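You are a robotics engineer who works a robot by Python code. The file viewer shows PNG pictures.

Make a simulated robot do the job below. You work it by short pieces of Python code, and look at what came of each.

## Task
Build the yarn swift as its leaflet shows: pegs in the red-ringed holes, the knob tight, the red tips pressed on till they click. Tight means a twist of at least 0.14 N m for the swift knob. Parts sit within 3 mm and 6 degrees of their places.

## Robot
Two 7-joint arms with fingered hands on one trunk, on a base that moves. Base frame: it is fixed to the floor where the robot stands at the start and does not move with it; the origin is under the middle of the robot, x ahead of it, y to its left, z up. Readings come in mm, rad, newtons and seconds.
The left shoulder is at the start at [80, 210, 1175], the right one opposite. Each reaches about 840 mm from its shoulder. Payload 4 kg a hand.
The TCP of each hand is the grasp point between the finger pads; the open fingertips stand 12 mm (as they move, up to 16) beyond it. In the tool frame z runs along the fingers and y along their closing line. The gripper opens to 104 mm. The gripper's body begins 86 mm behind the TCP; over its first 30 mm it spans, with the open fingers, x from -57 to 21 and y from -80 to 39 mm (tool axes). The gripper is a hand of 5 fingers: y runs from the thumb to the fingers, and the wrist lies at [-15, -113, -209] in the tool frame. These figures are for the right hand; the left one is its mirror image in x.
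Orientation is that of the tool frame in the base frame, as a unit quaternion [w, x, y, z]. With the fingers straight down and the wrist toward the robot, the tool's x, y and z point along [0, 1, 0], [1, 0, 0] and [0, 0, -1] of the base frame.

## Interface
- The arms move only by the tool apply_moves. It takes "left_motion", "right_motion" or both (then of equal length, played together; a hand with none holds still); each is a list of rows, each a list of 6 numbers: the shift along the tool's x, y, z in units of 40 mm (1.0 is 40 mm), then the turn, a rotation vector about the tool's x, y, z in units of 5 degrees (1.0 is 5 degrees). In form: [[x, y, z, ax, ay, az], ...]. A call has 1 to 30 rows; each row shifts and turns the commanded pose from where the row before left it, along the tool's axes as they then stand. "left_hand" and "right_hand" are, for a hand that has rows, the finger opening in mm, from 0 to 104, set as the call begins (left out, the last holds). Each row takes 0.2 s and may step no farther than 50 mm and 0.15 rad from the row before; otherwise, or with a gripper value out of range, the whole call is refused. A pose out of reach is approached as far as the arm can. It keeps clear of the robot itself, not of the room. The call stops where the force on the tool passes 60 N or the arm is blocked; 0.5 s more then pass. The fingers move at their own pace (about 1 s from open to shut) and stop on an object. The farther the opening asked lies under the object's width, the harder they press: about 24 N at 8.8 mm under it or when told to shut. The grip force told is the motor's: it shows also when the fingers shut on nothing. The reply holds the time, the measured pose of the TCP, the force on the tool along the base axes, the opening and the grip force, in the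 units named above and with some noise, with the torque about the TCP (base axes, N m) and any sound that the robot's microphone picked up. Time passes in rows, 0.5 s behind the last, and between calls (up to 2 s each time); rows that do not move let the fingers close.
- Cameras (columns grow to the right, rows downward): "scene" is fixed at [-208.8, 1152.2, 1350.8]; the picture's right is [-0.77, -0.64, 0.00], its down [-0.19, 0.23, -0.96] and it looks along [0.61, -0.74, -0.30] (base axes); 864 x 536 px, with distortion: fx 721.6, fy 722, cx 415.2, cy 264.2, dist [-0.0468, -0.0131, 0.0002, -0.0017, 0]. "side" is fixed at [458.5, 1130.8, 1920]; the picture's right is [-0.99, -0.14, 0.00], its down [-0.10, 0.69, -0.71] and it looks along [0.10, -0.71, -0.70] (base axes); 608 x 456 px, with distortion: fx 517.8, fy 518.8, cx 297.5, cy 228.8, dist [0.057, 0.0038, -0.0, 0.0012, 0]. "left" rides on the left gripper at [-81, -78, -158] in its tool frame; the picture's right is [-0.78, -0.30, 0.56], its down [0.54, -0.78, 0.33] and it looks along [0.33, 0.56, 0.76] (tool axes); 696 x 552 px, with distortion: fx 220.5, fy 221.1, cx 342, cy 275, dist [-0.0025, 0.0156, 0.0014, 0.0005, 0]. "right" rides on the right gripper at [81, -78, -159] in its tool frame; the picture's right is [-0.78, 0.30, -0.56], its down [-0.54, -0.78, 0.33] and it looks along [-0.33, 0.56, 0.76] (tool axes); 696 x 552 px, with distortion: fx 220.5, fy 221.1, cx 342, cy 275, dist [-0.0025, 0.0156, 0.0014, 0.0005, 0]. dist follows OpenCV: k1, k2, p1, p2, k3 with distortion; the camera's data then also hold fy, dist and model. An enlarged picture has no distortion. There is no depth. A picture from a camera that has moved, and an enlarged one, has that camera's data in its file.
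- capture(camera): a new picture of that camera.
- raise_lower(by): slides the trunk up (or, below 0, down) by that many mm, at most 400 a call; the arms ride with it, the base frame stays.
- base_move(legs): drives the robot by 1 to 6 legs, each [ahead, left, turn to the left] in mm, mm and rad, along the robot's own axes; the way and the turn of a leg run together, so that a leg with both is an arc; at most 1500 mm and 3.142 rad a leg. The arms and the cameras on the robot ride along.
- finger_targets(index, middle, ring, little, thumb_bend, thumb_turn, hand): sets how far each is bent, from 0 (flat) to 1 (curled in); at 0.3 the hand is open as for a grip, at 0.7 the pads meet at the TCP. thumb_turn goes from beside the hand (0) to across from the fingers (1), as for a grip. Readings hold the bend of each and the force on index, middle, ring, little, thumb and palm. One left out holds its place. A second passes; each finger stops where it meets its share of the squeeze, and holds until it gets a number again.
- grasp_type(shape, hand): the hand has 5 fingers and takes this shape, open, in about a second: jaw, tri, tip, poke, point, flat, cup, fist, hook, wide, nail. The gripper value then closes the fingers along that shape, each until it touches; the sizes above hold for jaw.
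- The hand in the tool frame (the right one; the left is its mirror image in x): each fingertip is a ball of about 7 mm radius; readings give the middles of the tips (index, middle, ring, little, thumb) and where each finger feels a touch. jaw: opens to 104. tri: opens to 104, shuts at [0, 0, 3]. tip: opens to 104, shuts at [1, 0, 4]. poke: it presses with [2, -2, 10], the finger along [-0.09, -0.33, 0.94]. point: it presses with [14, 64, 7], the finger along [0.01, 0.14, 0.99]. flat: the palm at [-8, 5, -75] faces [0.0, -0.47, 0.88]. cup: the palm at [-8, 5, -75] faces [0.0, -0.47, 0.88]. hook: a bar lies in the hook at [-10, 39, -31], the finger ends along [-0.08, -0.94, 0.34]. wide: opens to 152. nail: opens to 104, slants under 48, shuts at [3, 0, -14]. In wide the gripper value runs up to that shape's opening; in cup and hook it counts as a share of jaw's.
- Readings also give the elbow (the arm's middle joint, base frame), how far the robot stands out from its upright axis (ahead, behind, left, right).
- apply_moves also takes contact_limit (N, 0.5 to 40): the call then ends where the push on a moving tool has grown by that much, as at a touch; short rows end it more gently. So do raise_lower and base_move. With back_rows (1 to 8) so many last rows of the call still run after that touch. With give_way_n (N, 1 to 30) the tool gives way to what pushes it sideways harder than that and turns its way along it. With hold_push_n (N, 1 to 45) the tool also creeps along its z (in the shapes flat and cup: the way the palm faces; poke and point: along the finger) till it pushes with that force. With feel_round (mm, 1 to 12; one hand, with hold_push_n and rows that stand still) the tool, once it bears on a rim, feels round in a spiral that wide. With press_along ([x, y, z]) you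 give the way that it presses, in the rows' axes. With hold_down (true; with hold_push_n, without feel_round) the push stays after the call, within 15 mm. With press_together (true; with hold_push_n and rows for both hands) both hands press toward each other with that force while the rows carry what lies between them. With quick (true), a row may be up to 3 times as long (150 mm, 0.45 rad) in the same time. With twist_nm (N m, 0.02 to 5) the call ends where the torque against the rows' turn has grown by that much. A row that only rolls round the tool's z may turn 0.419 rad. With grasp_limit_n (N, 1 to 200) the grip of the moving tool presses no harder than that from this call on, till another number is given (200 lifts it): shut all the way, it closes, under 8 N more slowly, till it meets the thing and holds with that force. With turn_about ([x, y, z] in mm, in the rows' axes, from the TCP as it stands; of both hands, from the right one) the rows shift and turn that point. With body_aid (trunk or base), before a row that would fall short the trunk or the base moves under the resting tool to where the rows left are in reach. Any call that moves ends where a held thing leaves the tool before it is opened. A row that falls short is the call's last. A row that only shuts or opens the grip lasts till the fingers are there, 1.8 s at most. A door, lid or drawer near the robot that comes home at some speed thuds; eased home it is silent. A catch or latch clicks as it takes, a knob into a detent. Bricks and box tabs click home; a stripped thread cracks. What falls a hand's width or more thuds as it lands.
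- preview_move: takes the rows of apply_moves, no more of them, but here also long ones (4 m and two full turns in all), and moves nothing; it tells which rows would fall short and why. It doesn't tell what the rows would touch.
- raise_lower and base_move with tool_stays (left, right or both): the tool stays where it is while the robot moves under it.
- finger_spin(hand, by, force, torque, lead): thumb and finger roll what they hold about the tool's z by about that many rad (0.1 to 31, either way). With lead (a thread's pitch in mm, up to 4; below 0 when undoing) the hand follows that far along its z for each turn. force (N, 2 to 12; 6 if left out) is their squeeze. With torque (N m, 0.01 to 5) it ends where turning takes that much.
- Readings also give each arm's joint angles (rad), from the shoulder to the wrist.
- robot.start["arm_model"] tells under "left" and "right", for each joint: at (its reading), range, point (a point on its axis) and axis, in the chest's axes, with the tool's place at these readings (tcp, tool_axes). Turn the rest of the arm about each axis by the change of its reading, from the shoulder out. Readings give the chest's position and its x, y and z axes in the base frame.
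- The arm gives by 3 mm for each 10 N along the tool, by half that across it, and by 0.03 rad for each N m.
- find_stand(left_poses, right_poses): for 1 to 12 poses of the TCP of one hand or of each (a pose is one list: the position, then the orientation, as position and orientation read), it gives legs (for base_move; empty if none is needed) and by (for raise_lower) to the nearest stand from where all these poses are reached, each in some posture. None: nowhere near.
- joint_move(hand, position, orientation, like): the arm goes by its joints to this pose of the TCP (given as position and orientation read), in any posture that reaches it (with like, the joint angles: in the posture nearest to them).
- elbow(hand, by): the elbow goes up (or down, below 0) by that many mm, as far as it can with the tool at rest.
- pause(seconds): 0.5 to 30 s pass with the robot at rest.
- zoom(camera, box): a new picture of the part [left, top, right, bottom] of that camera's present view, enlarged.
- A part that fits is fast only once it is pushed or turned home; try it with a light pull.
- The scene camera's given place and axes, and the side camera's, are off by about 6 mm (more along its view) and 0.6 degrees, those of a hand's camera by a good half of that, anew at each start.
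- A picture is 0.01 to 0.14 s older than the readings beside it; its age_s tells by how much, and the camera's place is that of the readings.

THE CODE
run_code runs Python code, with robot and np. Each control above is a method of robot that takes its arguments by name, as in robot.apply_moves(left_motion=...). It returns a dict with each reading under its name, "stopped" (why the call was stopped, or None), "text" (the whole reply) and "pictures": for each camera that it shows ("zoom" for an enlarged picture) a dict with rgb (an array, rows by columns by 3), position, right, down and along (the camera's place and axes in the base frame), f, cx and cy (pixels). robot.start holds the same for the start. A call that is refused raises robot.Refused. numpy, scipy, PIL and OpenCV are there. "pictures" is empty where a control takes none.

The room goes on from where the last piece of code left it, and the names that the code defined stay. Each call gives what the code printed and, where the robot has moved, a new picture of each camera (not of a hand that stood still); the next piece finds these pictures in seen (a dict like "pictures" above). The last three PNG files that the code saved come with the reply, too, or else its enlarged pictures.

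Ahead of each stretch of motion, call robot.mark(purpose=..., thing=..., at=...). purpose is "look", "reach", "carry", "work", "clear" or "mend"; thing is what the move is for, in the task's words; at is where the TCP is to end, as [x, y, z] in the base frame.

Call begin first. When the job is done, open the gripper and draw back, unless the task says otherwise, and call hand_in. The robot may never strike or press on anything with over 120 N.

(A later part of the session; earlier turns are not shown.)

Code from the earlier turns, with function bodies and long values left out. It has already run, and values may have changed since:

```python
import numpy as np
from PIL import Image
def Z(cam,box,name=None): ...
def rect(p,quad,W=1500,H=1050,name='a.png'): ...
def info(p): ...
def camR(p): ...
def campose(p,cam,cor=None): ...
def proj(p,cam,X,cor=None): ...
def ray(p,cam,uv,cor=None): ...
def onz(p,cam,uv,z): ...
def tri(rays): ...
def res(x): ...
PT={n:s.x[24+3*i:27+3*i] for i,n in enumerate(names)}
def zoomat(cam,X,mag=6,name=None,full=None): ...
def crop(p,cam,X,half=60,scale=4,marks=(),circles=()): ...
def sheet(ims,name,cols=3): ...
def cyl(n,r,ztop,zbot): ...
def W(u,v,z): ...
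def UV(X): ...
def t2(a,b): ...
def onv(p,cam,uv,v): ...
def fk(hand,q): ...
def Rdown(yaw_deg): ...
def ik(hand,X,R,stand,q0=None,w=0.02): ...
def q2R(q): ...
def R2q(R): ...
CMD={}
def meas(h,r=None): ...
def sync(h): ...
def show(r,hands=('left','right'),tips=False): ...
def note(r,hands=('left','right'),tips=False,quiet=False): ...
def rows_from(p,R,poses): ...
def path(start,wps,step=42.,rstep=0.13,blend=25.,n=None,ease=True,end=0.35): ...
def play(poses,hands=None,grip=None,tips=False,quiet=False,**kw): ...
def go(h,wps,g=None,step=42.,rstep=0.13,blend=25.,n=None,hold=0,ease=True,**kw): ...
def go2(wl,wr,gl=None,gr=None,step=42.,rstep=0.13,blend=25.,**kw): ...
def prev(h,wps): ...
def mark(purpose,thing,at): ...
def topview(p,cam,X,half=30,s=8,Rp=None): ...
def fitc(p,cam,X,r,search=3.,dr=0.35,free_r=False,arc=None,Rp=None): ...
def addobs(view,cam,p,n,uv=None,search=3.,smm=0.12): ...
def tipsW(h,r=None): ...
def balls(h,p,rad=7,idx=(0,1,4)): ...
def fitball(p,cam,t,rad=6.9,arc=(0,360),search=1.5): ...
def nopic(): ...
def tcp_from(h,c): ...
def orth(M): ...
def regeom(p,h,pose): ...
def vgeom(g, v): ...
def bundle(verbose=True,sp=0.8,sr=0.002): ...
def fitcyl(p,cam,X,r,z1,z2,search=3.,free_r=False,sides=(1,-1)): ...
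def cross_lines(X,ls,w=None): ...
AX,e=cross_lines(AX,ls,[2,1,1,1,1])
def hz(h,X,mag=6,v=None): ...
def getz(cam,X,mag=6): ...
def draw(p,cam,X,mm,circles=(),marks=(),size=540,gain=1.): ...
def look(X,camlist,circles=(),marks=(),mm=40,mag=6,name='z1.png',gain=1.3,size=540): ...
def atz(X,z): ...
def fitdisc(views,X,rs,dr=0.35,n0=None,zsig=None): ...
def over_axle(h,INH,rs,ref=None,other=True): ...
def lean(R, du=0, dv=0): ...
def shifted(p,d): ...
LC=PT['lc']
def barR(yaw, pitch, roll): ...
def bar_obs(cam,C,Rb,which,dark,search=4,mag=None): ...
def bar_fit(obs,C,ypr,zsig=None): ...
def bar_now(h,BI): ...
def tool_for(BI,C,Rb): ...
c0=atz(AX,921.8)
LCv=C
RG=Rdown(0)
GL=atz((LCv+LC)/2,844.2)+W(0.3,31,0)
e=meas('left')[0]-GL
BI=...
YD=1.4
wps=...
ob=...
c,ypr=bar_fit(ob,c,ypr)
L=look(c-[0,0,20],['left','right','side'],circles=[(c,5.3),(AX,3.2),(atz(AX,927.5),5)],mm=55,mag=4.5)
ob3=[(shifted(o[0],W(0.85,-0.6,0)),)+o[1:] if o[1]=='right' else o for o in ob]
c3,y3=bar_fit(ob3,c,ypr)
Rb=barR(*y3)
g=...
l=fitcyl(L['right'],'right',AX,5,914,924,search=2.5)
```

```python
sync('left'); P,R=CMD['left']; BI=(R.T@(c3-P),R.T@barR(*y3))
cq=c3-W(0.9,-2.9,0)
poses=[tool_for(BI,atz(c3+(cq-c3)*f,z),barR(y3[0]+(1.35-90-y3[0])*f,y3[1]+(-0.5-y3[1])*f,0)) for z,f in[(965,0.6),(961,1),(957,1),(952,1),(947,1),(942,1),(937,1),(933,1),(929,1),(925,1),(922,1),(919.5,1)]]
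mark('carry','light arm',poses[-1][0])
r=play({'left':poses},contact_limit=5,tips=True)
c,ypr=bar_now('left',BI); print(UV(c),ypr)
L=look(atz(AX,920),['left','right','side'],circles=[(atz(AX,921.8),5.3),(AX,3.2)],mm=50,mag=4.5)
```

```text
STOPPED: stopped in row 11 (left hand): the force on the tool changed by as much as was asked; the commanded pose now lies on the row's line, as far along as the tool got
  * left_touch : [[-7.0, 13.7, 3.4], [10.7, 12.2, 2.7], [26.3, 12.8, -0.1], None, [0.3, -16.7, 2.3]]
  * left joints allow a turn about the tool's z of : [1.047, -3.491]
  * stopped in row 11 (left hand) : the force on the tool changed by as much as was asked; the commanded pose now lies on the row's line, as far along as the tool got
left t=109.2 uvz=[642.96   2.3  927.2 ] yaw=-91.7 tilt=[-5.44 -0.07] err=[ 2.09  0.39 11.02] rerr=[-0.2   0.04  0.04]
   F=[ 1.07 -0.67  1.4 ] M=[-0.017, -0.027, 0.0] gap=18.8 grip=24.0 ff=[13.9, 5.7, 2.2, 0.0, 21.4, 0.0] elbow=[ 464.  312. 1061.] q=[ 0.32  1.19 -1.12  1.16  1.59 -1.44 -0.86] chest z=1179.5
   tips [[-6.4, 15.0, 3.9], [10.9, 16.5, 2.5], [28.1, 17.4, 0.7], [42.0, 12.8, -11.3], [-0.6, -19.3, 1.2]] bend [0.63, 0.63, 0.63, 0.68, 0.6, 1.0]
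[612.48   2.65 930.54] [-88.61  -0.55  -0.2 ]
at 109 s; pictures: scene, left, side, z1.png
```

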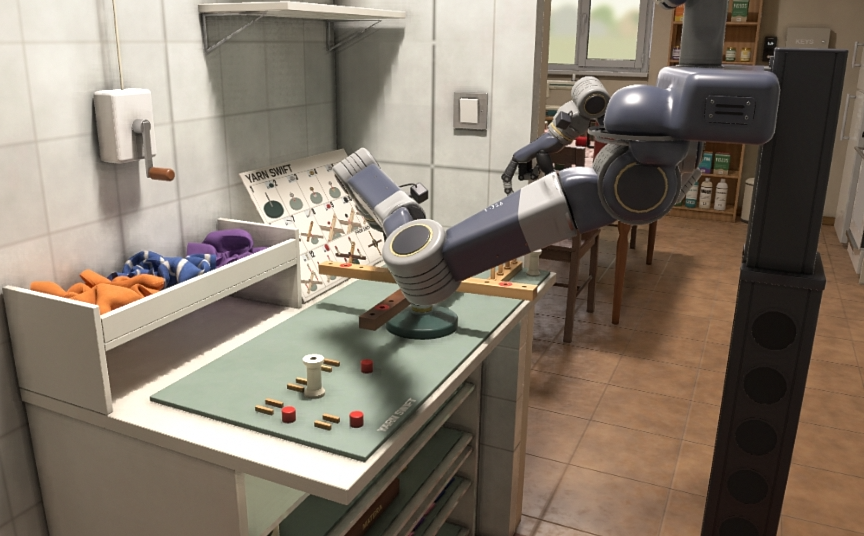

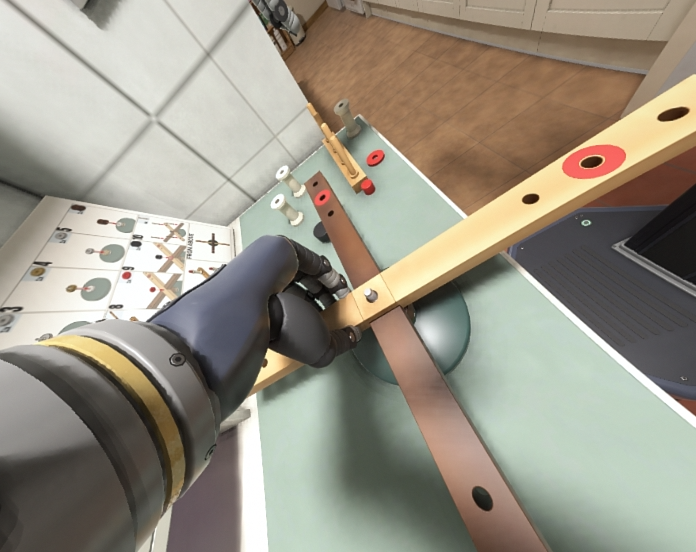

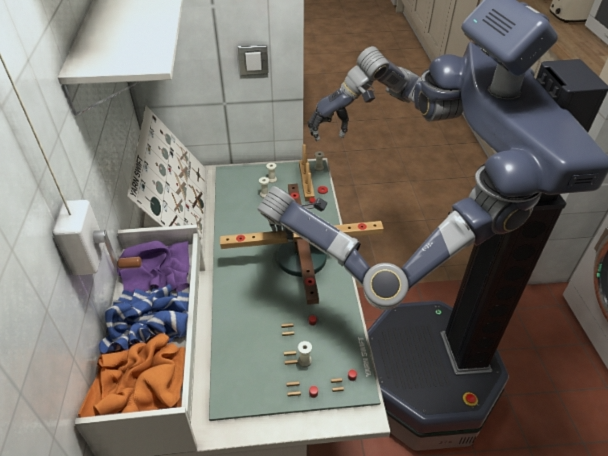

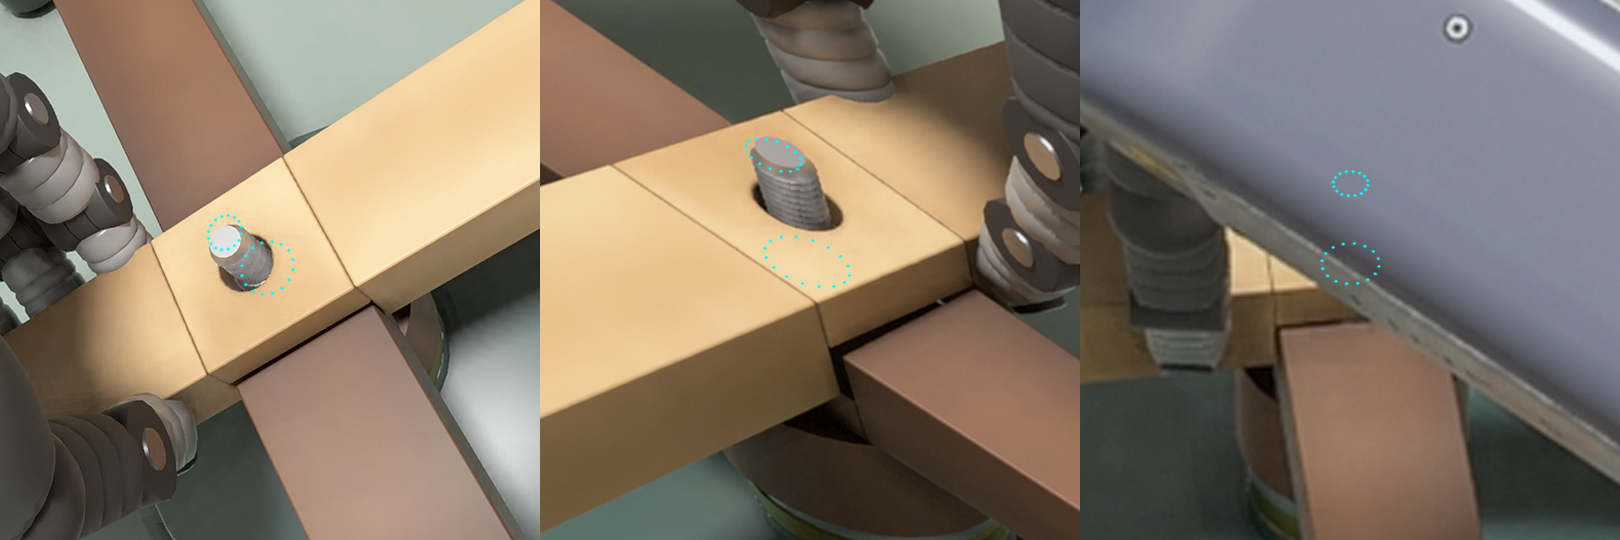

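```python
g=barR(-88,1,0); cc=atz(AX,931)
ob=bar_obs('left',cc,g,[-129.7,-164.6],False,search=7)+bar_obs('right',cc,g,[164.6],False,search=7)+bar_obs('side',cc,g,[164.6,-164.6],False,search=7)+bar_obs('scene',cc,g,[164.6,-164.6],False,search=9)
ob=[(shifted(o[0],W(0.85,-0.6,0)),)+o[1:] if o[1]=='right' else o for o in ob]
c3,y3=bar_fit(ob,cc,[-88,1,0]); Rb=barR(*y3)
for g_,cam,l,uv,sg,sc in ob: print(cam,l[1],(proj(g_,cam,c3+Rb@l)-uv)/sg*0.25,round(sc,1))
od=[]
for cam,ss in(('left',[-129.7,-164.6,129.7]),('right',[-129.7,-164.6]),('side',[-164.6,164.6]),('scene',[164.6])):
    for o in bar_obs(cam,c0,barR(YD,0,0),ss,True,search=6):
        X=UV(onz(o[0],o[1],o[3],921.8)-AX); print('dark',cam,o[2][1],X,round(o[5],1),'yaw',round(np.degrees(np.arctan(-X[0]/X[1])),2)); od.append(o)
bar_fit([(shifted(o[0],W(0.85,-0.6,0)),)+o[1:] if o[1]=='right' else o for o in od],c0,[1.3,0,0])
X=atz(AX,922)
sheet([draw(getz('left',X,6),'left',X,36,size=800,gain=1.5),draw(getz('right',X,6),'right',X,36,size=800,gain=1.5)],'z1.png')
```

```text
weak right 164.6 1.07
weak scene 164.6 0.99
weak scene -164.6 0.66
bar centre [611.18   3.54 932.  ] yaw,pitch,roll [-90.11  -1.61   0.  ] n 4 maxres 6.8
left -129.7 [ 0.   -0.16] 4.1
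left -164.6 [ 0.   -0.08] 2.2
side 164.6 [0.02 0.01] 2.9
side -164.6 [-0.32  1.71] 2.8
dark left -129.7 [   3.85 -127.88  -20.7 ] 3.9 yaw 1.73
dark left -164.6 [   4.71 -162.76  -20.7 ] 2.8 yaw 1.66
dark left 129.7 [ -1.92 131.88 -20.7 ] 3.0 yaw 0.83
dark right -129.7 [   4.1  -129.99  -20.7 ] 4.6 yaw 1.81
dark right -164.6 [   4.85 -164.97  -20.7 ] 3.1 yaw 1.68
dark side -164.6 [   3.62 -164.88  -20.7 ] 2.1 yaw 1.26
dark side 164.6 [ -3.5  164.78 -20.7 ] 2.0 yaw 1.22
dark scene 164.6 [ -2.92 163.99 -20.7 ] 1.9 yaw 1.02
bar centre [610.97   3.02 921.7 ] yaw,pitch,roll [ 1.44  0.25 -0.  ] n 8 maxres 12.0
at 109 s; pictures: z1.png
```

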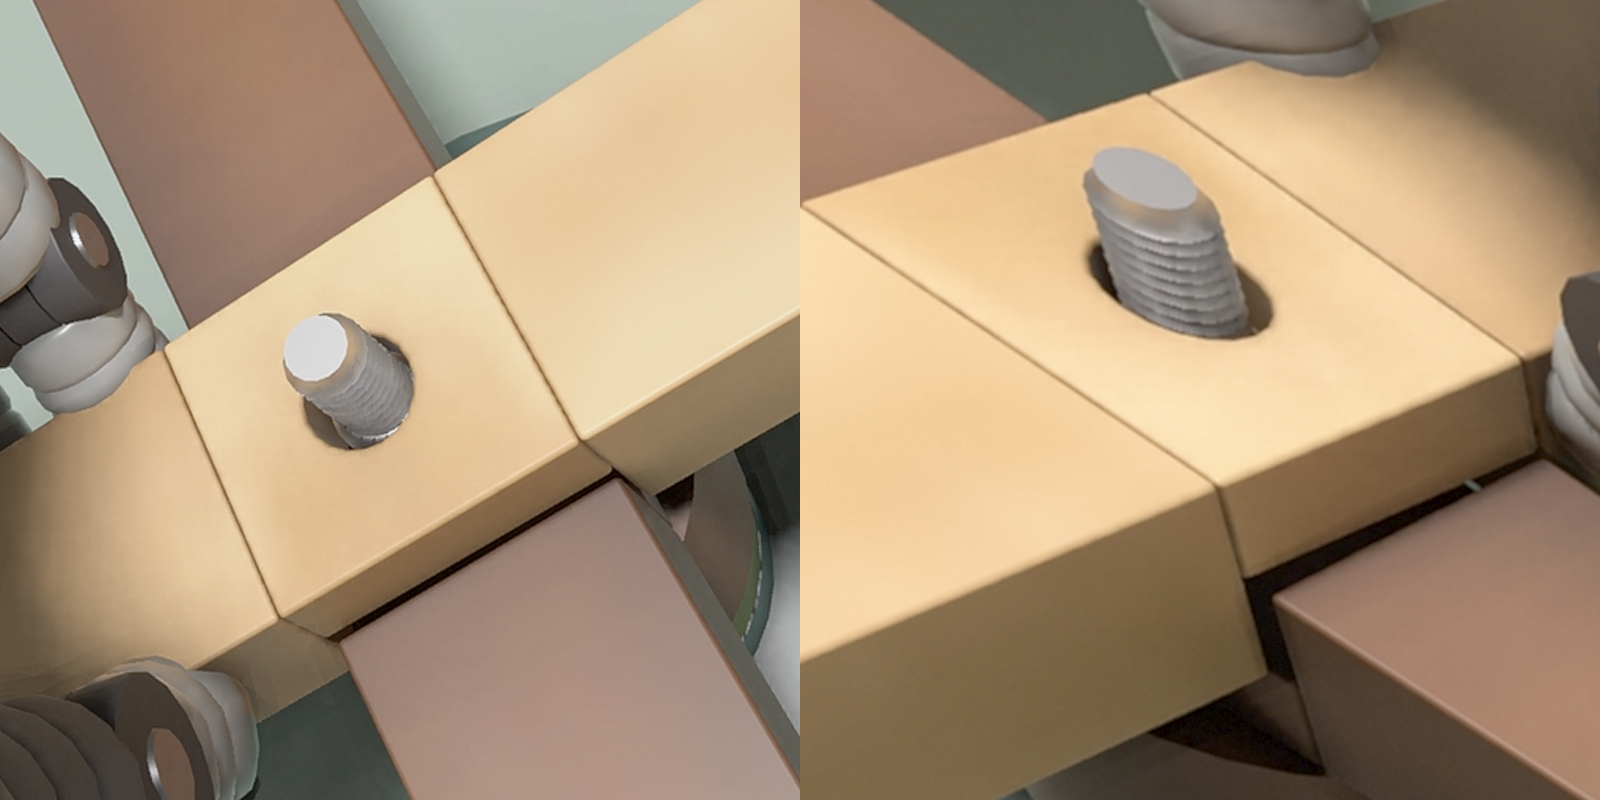

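```python
def undraw(p,cam,X,mm,size,pt):
    k=p['f']/((np.array(X)-p['position'])@p['along']); half=mm*k; sc=size/(2*half)
    return proj(p,cam,np.array(X,float))-half+np.array(pt)/sc
pl=getz('left',X,6); pr=getz('right',X,6)
ul=lambda pt:undraw(pl,'left',X,36,800,pt); ur=lambda pt:undraw(pr,'right',X,36,800,pt)
pls=shifted(pl,W(0.75,1.9,0)); prs=shifted(pr,W(1.1,-0.35,0))
print('axle top',UV(tri([ray(pls,'left',ul((316,347))),ray(prs,'right',ur((345,178)))])-AX))
K={}
for n,a,b in[('+u-v',(165,350),(721,357)),('-u-v',(433,175),(416,485)),('+u+v',(279,617),(351,93)),('-u+v',(582,440),(2,205))]:
    K[n]=UV(tri([ray(pls,'left',ul(a)),ray(prs,'right',ur(b))])-atz(AX,0)); print(n,K[n])
for n,p,cam,uv in[('dark +u+v',pls,'left',ul((341,641))),('dark -u+v',pls,'left',ul((615,479))),('dark -u-v',prs,'right',ur((475,597))),('dark +u-v',prs,'right',ur((748,461)))]:
    print(n,UV(onz(p,cam,uv,921.8)-atz(AX,0)))
ob4=[(shifted(o[0],W(0.75,1.9,0)),)+o[1:] if o[1]=='left' else o for o in ob]
c3,y3=bar_fit(ob4,cc,[-88,1,0]); Rb=barR(*y3)
for g_,cam,l,uv,sg,sc in ob4: print(cam,l[1],(proj(g_,cam,c3+Rb@l)-uv)/sg*0.25,round(sc,1))
ims=[draw(getz('scene',c3+Rb@[0,s,0],6),'scene',c3+Rb@[0,s,0],50,[(c3+Rb@[0,s,0],12.3)],size=600) for s in(164.6,-164.6)]
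sheet(ims,'z1.png')
```

```text
axle top [-0.23 -0.08  0.53]
+u-v [ 15.75 -14.28 931.92]
-u-v [-15.   -14.42 933.01]
+u+v [ 15.79  15.01 932.14]
-u+v [-15.    15.06 933.07]
dark +u+v [ 14.21  15.8  921.8 ]
dark -u+v [-14.71  15.16 921.8 ]
dark -u-v [-13.9  -15.42 921.8 ]
dark +u-v [ 15.58 -15.12 921.8 ]
bar centre [610.98   3.31 932.93] yaw,pitch,roll [-89.64  -1.52   0.  ] n 4 maxres 1.4
left -129.7 [0.09 0.1 ] 4.1
left -164.6 [-0.04 -0.13] 2.2
side 164.6 [ 0.14 -0.03] 2.9
side -164.6 [-0.36  0.07] 2.8
at 109 s; pictures: z1.png
```

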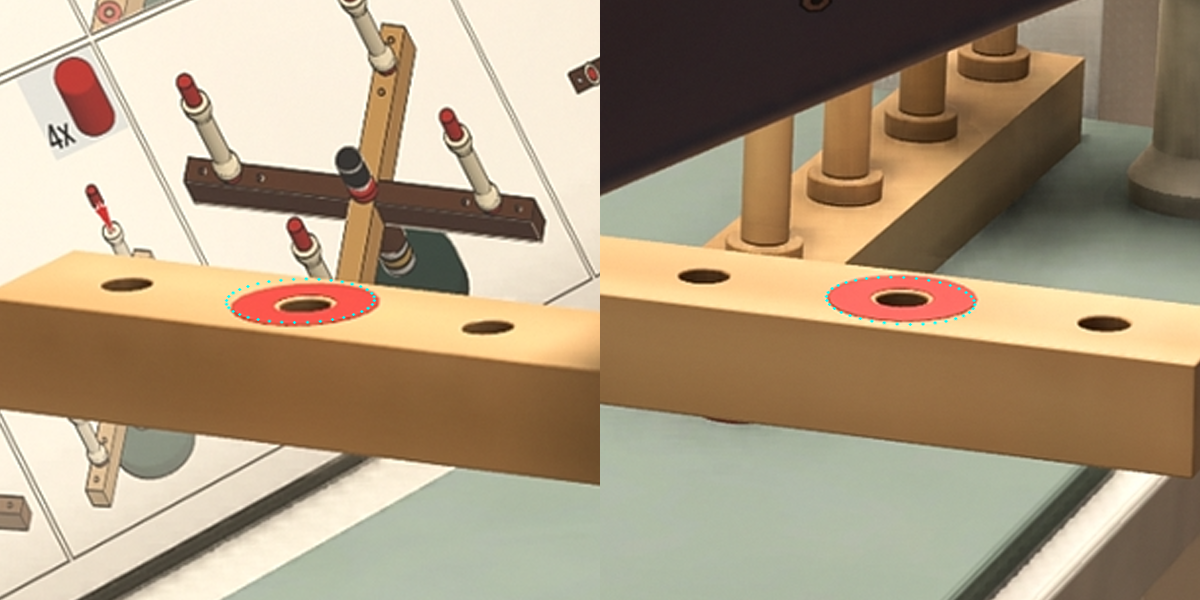

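```python
sync('left'); P,R=CMD['left']
cr=c3+W(0.75,1.9,0)      # the bar as the readings see it
BI=(R.T@(cr-P),R.T@barR(*y3))
cq=cr-W(0.4,0.4,0)
poses=[tool_for(BI,atz(cq,z),barR(-88.7,pp,0)) for z,pp in[(933.5,-0.3),(932.5,0.1),(930.5,0.1),(928,0.1),(925,0.1),(922,0.1),(919.5,0.1)]]
mark('work','light arm',poses[-1][0])
r=play({'left':poses},contact_limit=7,tips=True)
c,ypr=bar_now('left',BI); print(UV(c),ypr)
X=atz(AX,922)
sheet([draw(getz('left',X,6),'left',X,36,size=700,gain=1.5),draw(getz('right',X,6),'right',X,36,size=700,gain=1.5)],'z1.png')
```

```text
STOPPED: stopped in row 5 (left hand): the force on the tool changed by as much as was asked; the commanded pose now lies on the row's line, as far along as the tool got
  * left_touch : [[-7.6, 14.1, 3.3], [10.8, 13.2, 3.3], [27.2, 13.7, -0.6], None, [0.4, -16.8, 2.4]]
  * left joints allow a turn about the tool's z of : [1.222, -3.665]
  * stopped in row 5 (left hand) : the force on the tool changed by as much as was asked; the commanded pose now lies on the row's line, as far along as the tool got
left t=110.8 uvz=[642.76   2.34 927.3 ] yaw=-90.5 tilt=[-3.86 -0.44] err=[ 0.01 -0.07 12.65] rerr=[-0.3   0.04  0.21]
   F=[1.69 0.61 3.2 ] M=[-0.022, -0.005, -0.02] gap=18.3 grip=23.9 ff=[14.1, 5.8, 2.8, 0.0, 22.7, 0.0] elbow=[ 460.  320. 1059.] q=[ 0.34  1.18 -1.12  1.2   1.56 -1.42 -0.84] chest z=1180.2
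   tips [[-6.4, 15.0, 3.9], [10.9, 16.5, 2.5], [28.1, 17.4, 0.7], [42.0, 12.8, -11.3], [-0.6, -19.3, 1.2]] bend [0.63, 0.63, 0.63, 0.68, 0.6, 1.0]
[611.34   4.65 932.16] [-88.49   0.05  -0.3 ]
at 111 s; pictures: scene, side, z1.png
```

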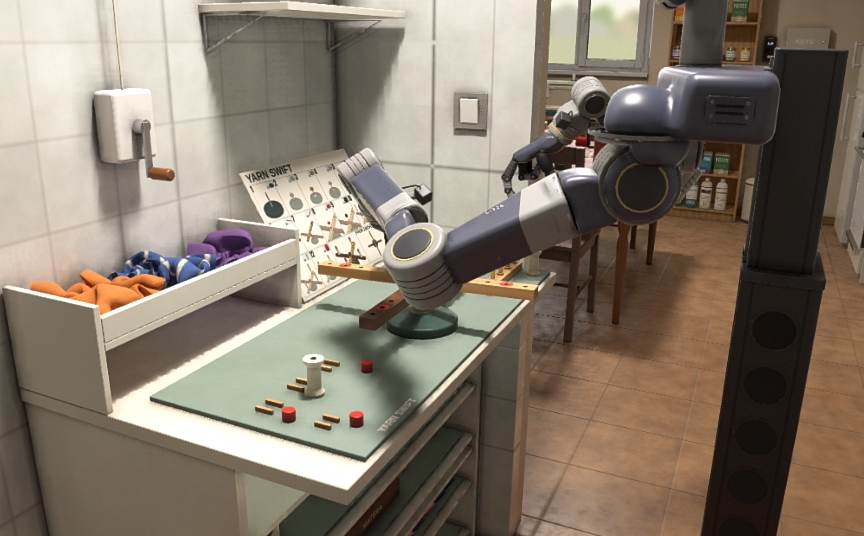

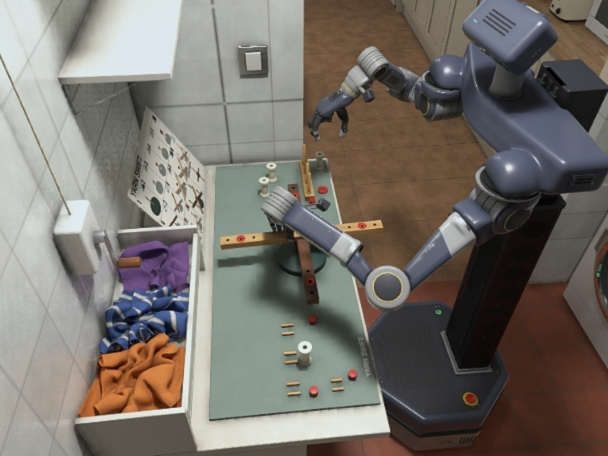

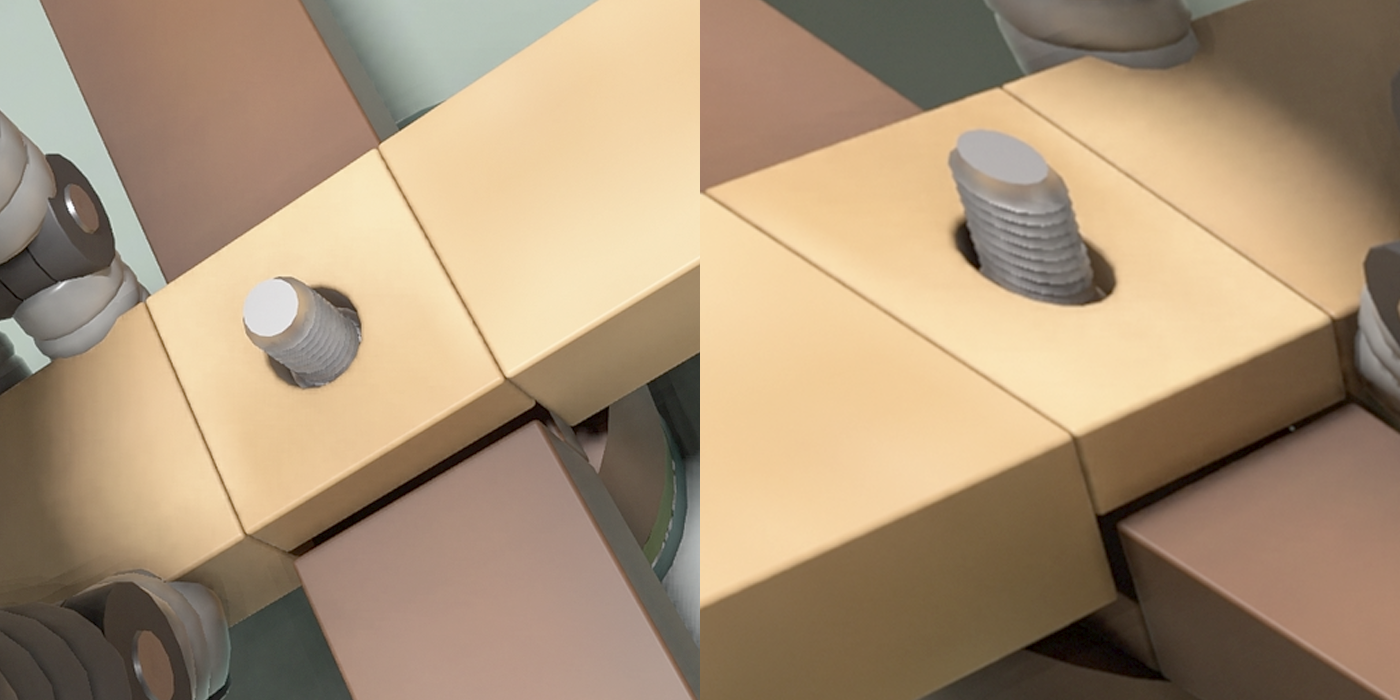

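```python
g=barR(-89,-1,0); cc=atz(AX,932)
od=bar_obs('left',c0,barR(YD,0,0),[-129.7,-164.6,129.7],True,search=6)+bar_obs('right',c0,barR(YD,0,0),[-129.7,-164.6],True,search=6)+bar_obs('side',c0,barR(YD,0,0),[-164.6,164.6],True,search=6)
for o in od:
    Xx=UV(onz(o[0],o[1],o[3],921.8)-AX); print('dark',o[1],o[2][1],Xx,round(o[5],1))
ob=bar_obs('left',cc,g,[-129.7,-164.6],False,search=7)+bar_obs('side',cc,g,[164.6,-164.6],False,search=7)+bar_obs('scene',cc,g,[164.6,-164.6],False,search=7)
pl=getz('left',X,6); pr=getz('right',X,6)
ul=lambda pt:undraw(pl,'left',X,36,700,pt); ur=lambda pt:undraw(pr,'right',X,36,700,pt)
dl=onz(pl,'left',ul((271,307)),AX[2]+0.3)-AX; dr=onz(pr,'right',ur((302,157)),AX[2]+0.3)-AX; dl[2]=dr[2]=0; print(UV(dl),UV(dr))
pls=shifted(pl,dl); prs=shifted(pr,dr)
for n,a,b in[('+u-v',(147,302),(631,317)),('-u-v',(379,149),(373,435)),('+u+v',(246,534),(303,88)),('-u+v',(505,378),(3,191))]:
    K[n]=UV(tri([ray(pls,'left',ul(a)),ray(prs,'right',ur(b))])-atz(AX,0)); print(n,K[n])
for n,p,cam,uv in[('dark +u+v',pls,'left',ul((296,559))),('dark -u+v',pls,'left',ul((538,421))),('dark -u-v',prs,'right',ur((418,522))),('dark +u-v',prs,'right',ur((652,405)))]:
    print(n,UV(onz(p,cam,uv,921.8)-atz(AX,0)))
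ob4=[(shifted(o[0],dl),)+o[1:] if o[1]=='left' else o for o in ob]
c3,y3=bar_fit(ob4,cc,[-89,-1,0]); Rb=barR(*y3)
for g_,cam,l,uv,sg,sc in ob4: print(cam,l[1],(proj(g_,cam,c3+Rb@l)-uv)/sg*0.25,round(sc,1))
sheet([draw(pr,'right',X+W(0,-15,-6),26,size=800,gain=2.0),draw(pl,'left',X+W(0,15,-4),26,size=800,gain=2.0)],'z1.png')
```

```text
weak side -164.6 1.38
dark left -129.7 [   4.37 -128.16  -20.7 ] 3.9
dark left -164.6 [   5.27 -163.06  -20.7 ] 2.7
dark left 129.7 [ -2.18 131.58 -20.7 ] 2.9
dark right -129.7 [   4.25 -130.19  -20.7 ] 4.5
dark right -164.6 [   5.05 -165.15  -20.7 ] 3.1
dark side 164.6 [ -3.63 164.47 -20.7 ] 2.0
[0.54 1.82 0.  ] [ 0.99 -0.32  0.  ]
+u-v [ 15.66 -14.52 931.68]
-u-v [-15.   -15.14 932.47]
+u+v [ 15.13  14.76 931.91]
-u+v [-15.6   14.25 932.92]
dark +u+v [ 14.33  15.74 921.8 ]
dark -u+v [-14.81  15.28 921.8 ]
dark -u-v [-13.59 -15.51 921.8 ]
dark +u-v [ 15.32 -15.2  921.8 ]
bar centre [610.38   1.88 932.21] yaw,pitch,roll [-88.76  -1.44   0.  ] n 6 maxres 2.1
left -129.7 [ 0.09 -0.11] 5.3
left -164.6 [-0.02 -0.03] 3.7
side 164.6 [ 0.15 -0.03] 2.9
side -164.6 [-0.53  0.01] 2.9
scene 164.6 [-0.02  0.02] 2.2
scene -164.6 [-0.13  0.1 ] 2.5
at 111 s; pictures: z1.png
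```

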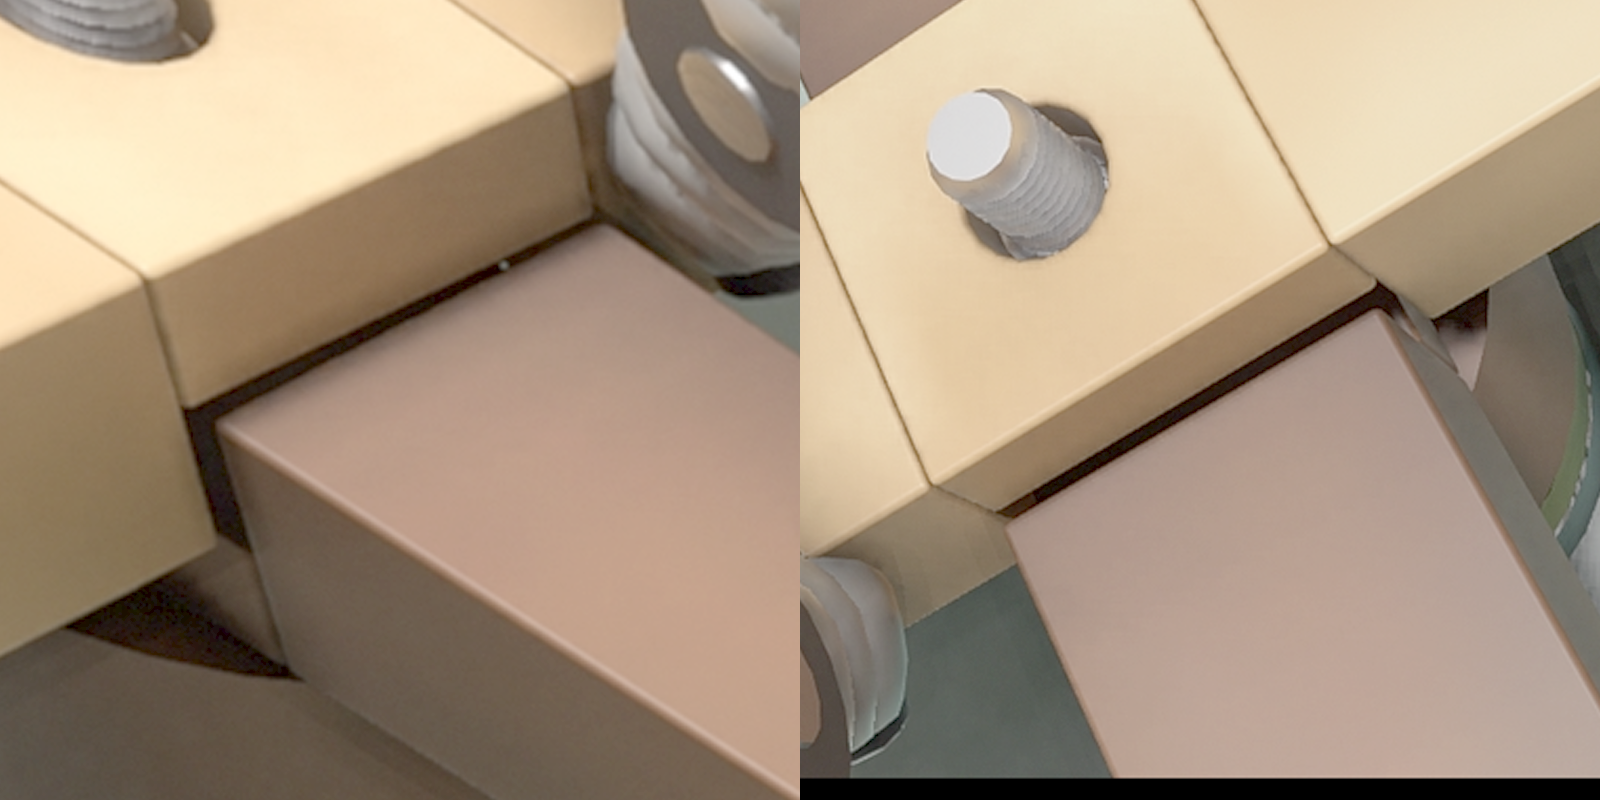

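```python
sync('left'); cnow,yn=bar_now('left',BI); print(UV(cnow),yn)
poses=[tool_for(BI,atz(cnow,z),barR(-88.5,pp,0)) for z,pp in[(934,1.2),(934.5,1.9),(933,1.9),(931,1.9),(929,1.6),(926.5,1.0),(924,0.6),(921.5,0.4),(919.5,0.3)]]
mark('mend','light arm',poses[-1][0])
r=play({'left':poses},contact_limit=12,tips=True)
c,ypr=bar_now('left',BI); print(UV(c),ypr)
sheet([draw(getz('left',X,6),'left',X,36,size=700,gain=1.5),draw(getz('right',X,6),'right',X,36,size=700,gain=1.5)],'z1.png')
```

```text
[611.34   4.65 932.16] [-88.49   0.05  -0.3 ]
  * left_touch : [[-6.8, 14.3, 4.1], [10.5, 12.8, 3.6], [27.7, 13.2, 0.2], None, [-0.3, -16.6, 3.6]]
  * left joints allow a turn about the tool's z of : [1.222, -3.665]
left t=112.8 uvz=[642.04   1.9  917.7 ] yaw=-90.6 tilt=[-3.35 -0.04] err=[-0.75 -0.46  2.94] rerr=[ 0.09 -0.27 -0.12]
   F=[1.19 0.64 6.4 ] M=[-0.015, 0.024, 0.01] gap=17.1 grip=24.4 ff=[14.2, 6.2, 2.9, 0.0, 24.2, 0.0] elbow=[ 455.  316. 1053.] q=[ 0.34  1.16 -1.13  1.2   1.54 -1.4  -0.85] chest z=1180.4
   tips [[-6.4, 15.0, 3.9], [9.9, 17.0, 4.2], [26.6, 16.5, -0.3], [41.1, 10.7, -12.9], [-0.2, -18.7, 3.0]] bend [0.63, 0.63, 0.63, 0.69, 0.61, 1.0]
[610.57   4.25 922.29] [-88.62   0.57   0.08]
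at 113 s; pictures: scene, left, side, z1.png
```

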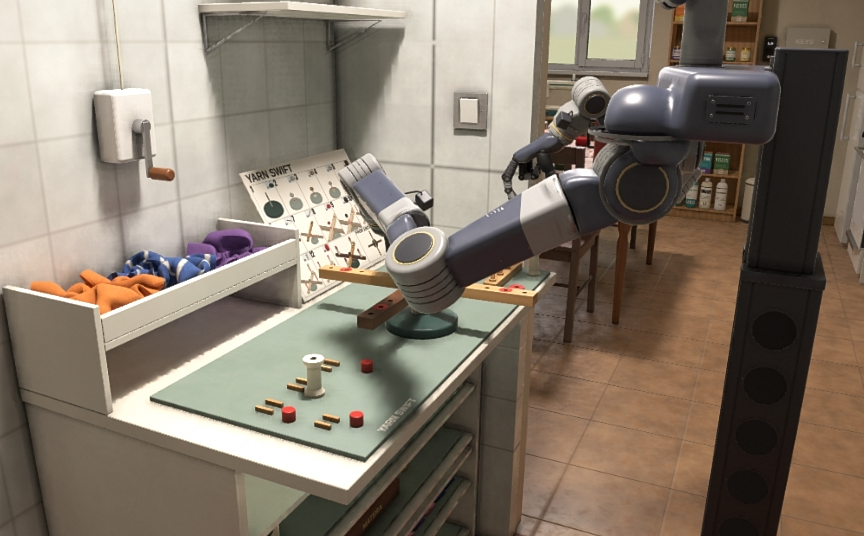

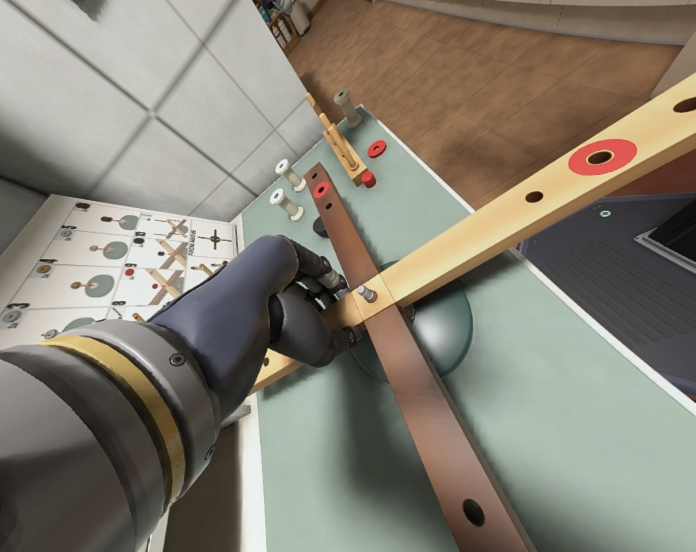

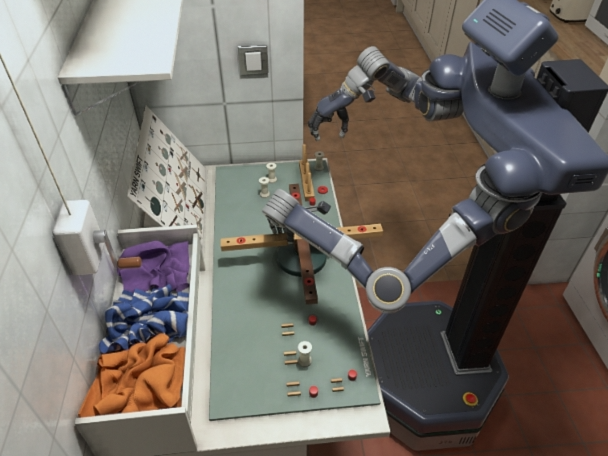

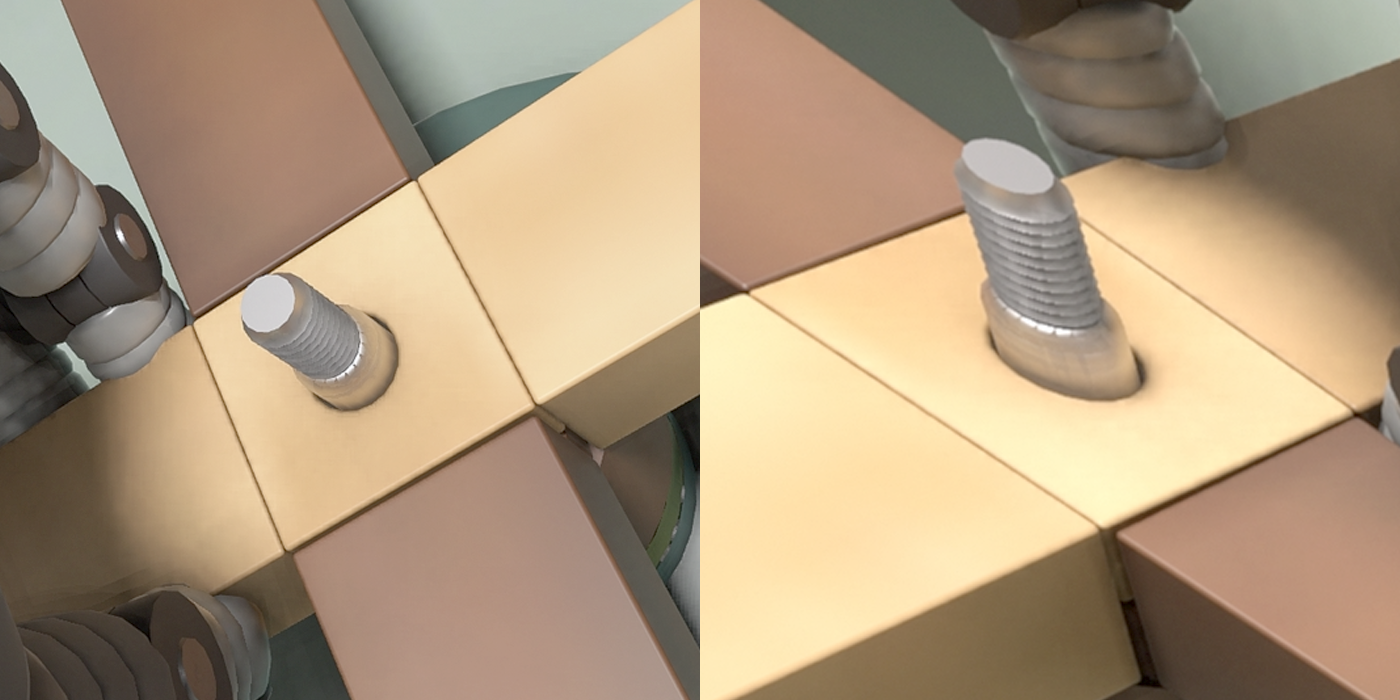

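```python
sync('left'); sync('right'); P,R=CMD['left']
mark('clear','light arm',W(560,280,1015))
play({'left':[(P+[0,0,1.5],R)]*2},grip={'left':46},quiet=True)
r=go('left',[(atz(P,995),R),(W(560,280,1015),Rdown(-40))],step=38,blend=25)
RW=PT['rw']; RR=Rdown(-78)
wps=[(atz(RW,985)+W(-8,0,0),Rdown(-65)),(atz(RW,870),RR)]
print(prev('right',wps+[(atz(RW,821),RR)]))
```

```text
* left joints allow a turn about the tool's z of : [2.094, -1.92]
left t=116.7 uvz=[ 561.1   279.59 1013.6 ] yaw=-40.4 tilt=[-0.14  0.07] err=[ 1.1  -0.41 -1.4 ] rerr=[ 0.07  0.14 -0.4 ]
   F=[0.73 0.03 0.  ] M=[-0.01, 0.002, 0.0] gap=44.2 grip=0.0 ff=[0.0, 0.1, 0.0, 0.0, 0.0, 0.1] elbow=[ 271.  466. 1036.] q=[ 1.27  1.11 -0.99  1.89  1.43 -1.61 -0.27] chest z=1179.3
every row is in reach
right fingertips at the last pose, as now bent (base frame): [[589.0, -183.0, 817.0], [574.0, -189.0, 817.0], [540.0, -158.0, 877.0], [530.0, -162.0, 883.0], [550.0, -120.0, 818.0]]
at 117 s; pictures: scene, left, side
```

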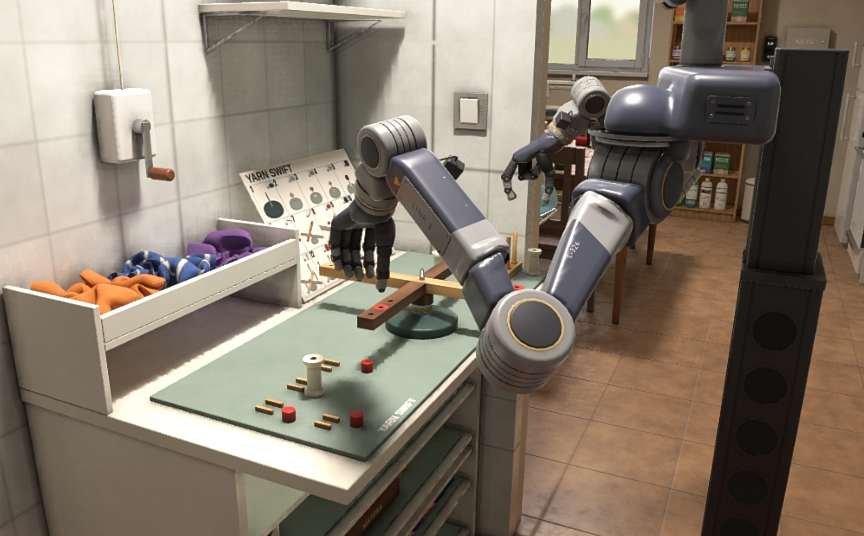

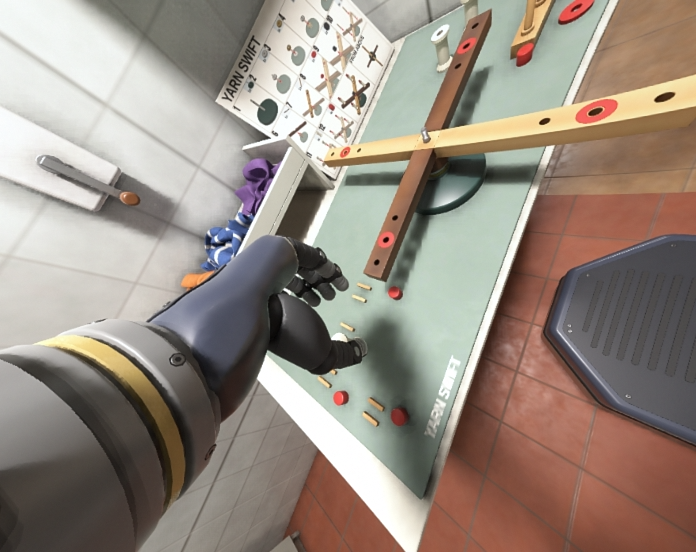

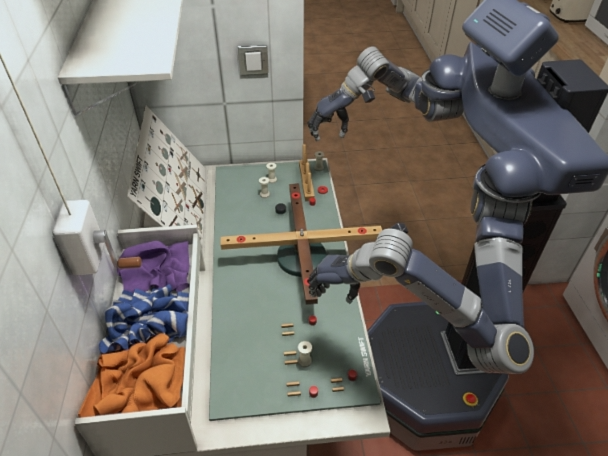

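```python
mark('reach','red washer',atz(RW,824))
note(robot.grasp_type(shape='nail',hand='right'),('right',),quiet=True)
r=go('right',[(atz(RW,985)+W(-10,0,0),Rdown(-70)),(atz(RW,930)+W(-6,0,0),RR),(atz(RW,852)+W(-2,0,0),RR)],g=44,step=32,blend=25,hold=1,tips=True)
p=getz('right',RW,5); C,s_,_=fitc(p,'right',RW,[5.3,17],search=4); print('red washer',UV(C-RW),s_); RWv=C
sheet([draw(p,'right',atz(RW,850),60,balls('right',p,idx=(0,4))+[(C,17),(C,5.3)],gain=1.2,size=700),draw(getz('side',atz(RW,860),5),'side',atz(RW,860),80,size=700)],'z1.png')
```

```text
* right joints allow a turn about the tool's z of : [0.524, -0.698]
right t=121.5 uvz=[ 510.1  -284.55  851.2 ] yaw=-78.0 tilt=[ 0.11 -0.35] err=[-0.22 -0.21 -0.8 ] rerr=[-0.35 -0.11  0.02]
   F=[-0.49  0.12 -0.2 ] M=[0.022, 0.005, -0.02] gap=43.6 grip=0.1 ff=[0.0, 0.1, 0.1, 0.0, 0.0, 0.0] elbow=[ 399. -442. 1183.] q=[ 0.81  1.54 -2.07  2.    1.   -1.71  2.66] chest z=1182.0
   tips [[0.6, 30.0, -13.8], [-9.2, -4.2, -46.7], [-25.1, -7.3, -55.3], [-36.1, -8.4, -61.2], [1.1, -31.0, -14.6]] bend [0.62, 0.93, 0.95, 0.96, 0.4, 1.0]
red washer [0.88 0.19 0.  ] 2.6629029051836683
at 121 s; pictures: scene, right, side, z1.png
```

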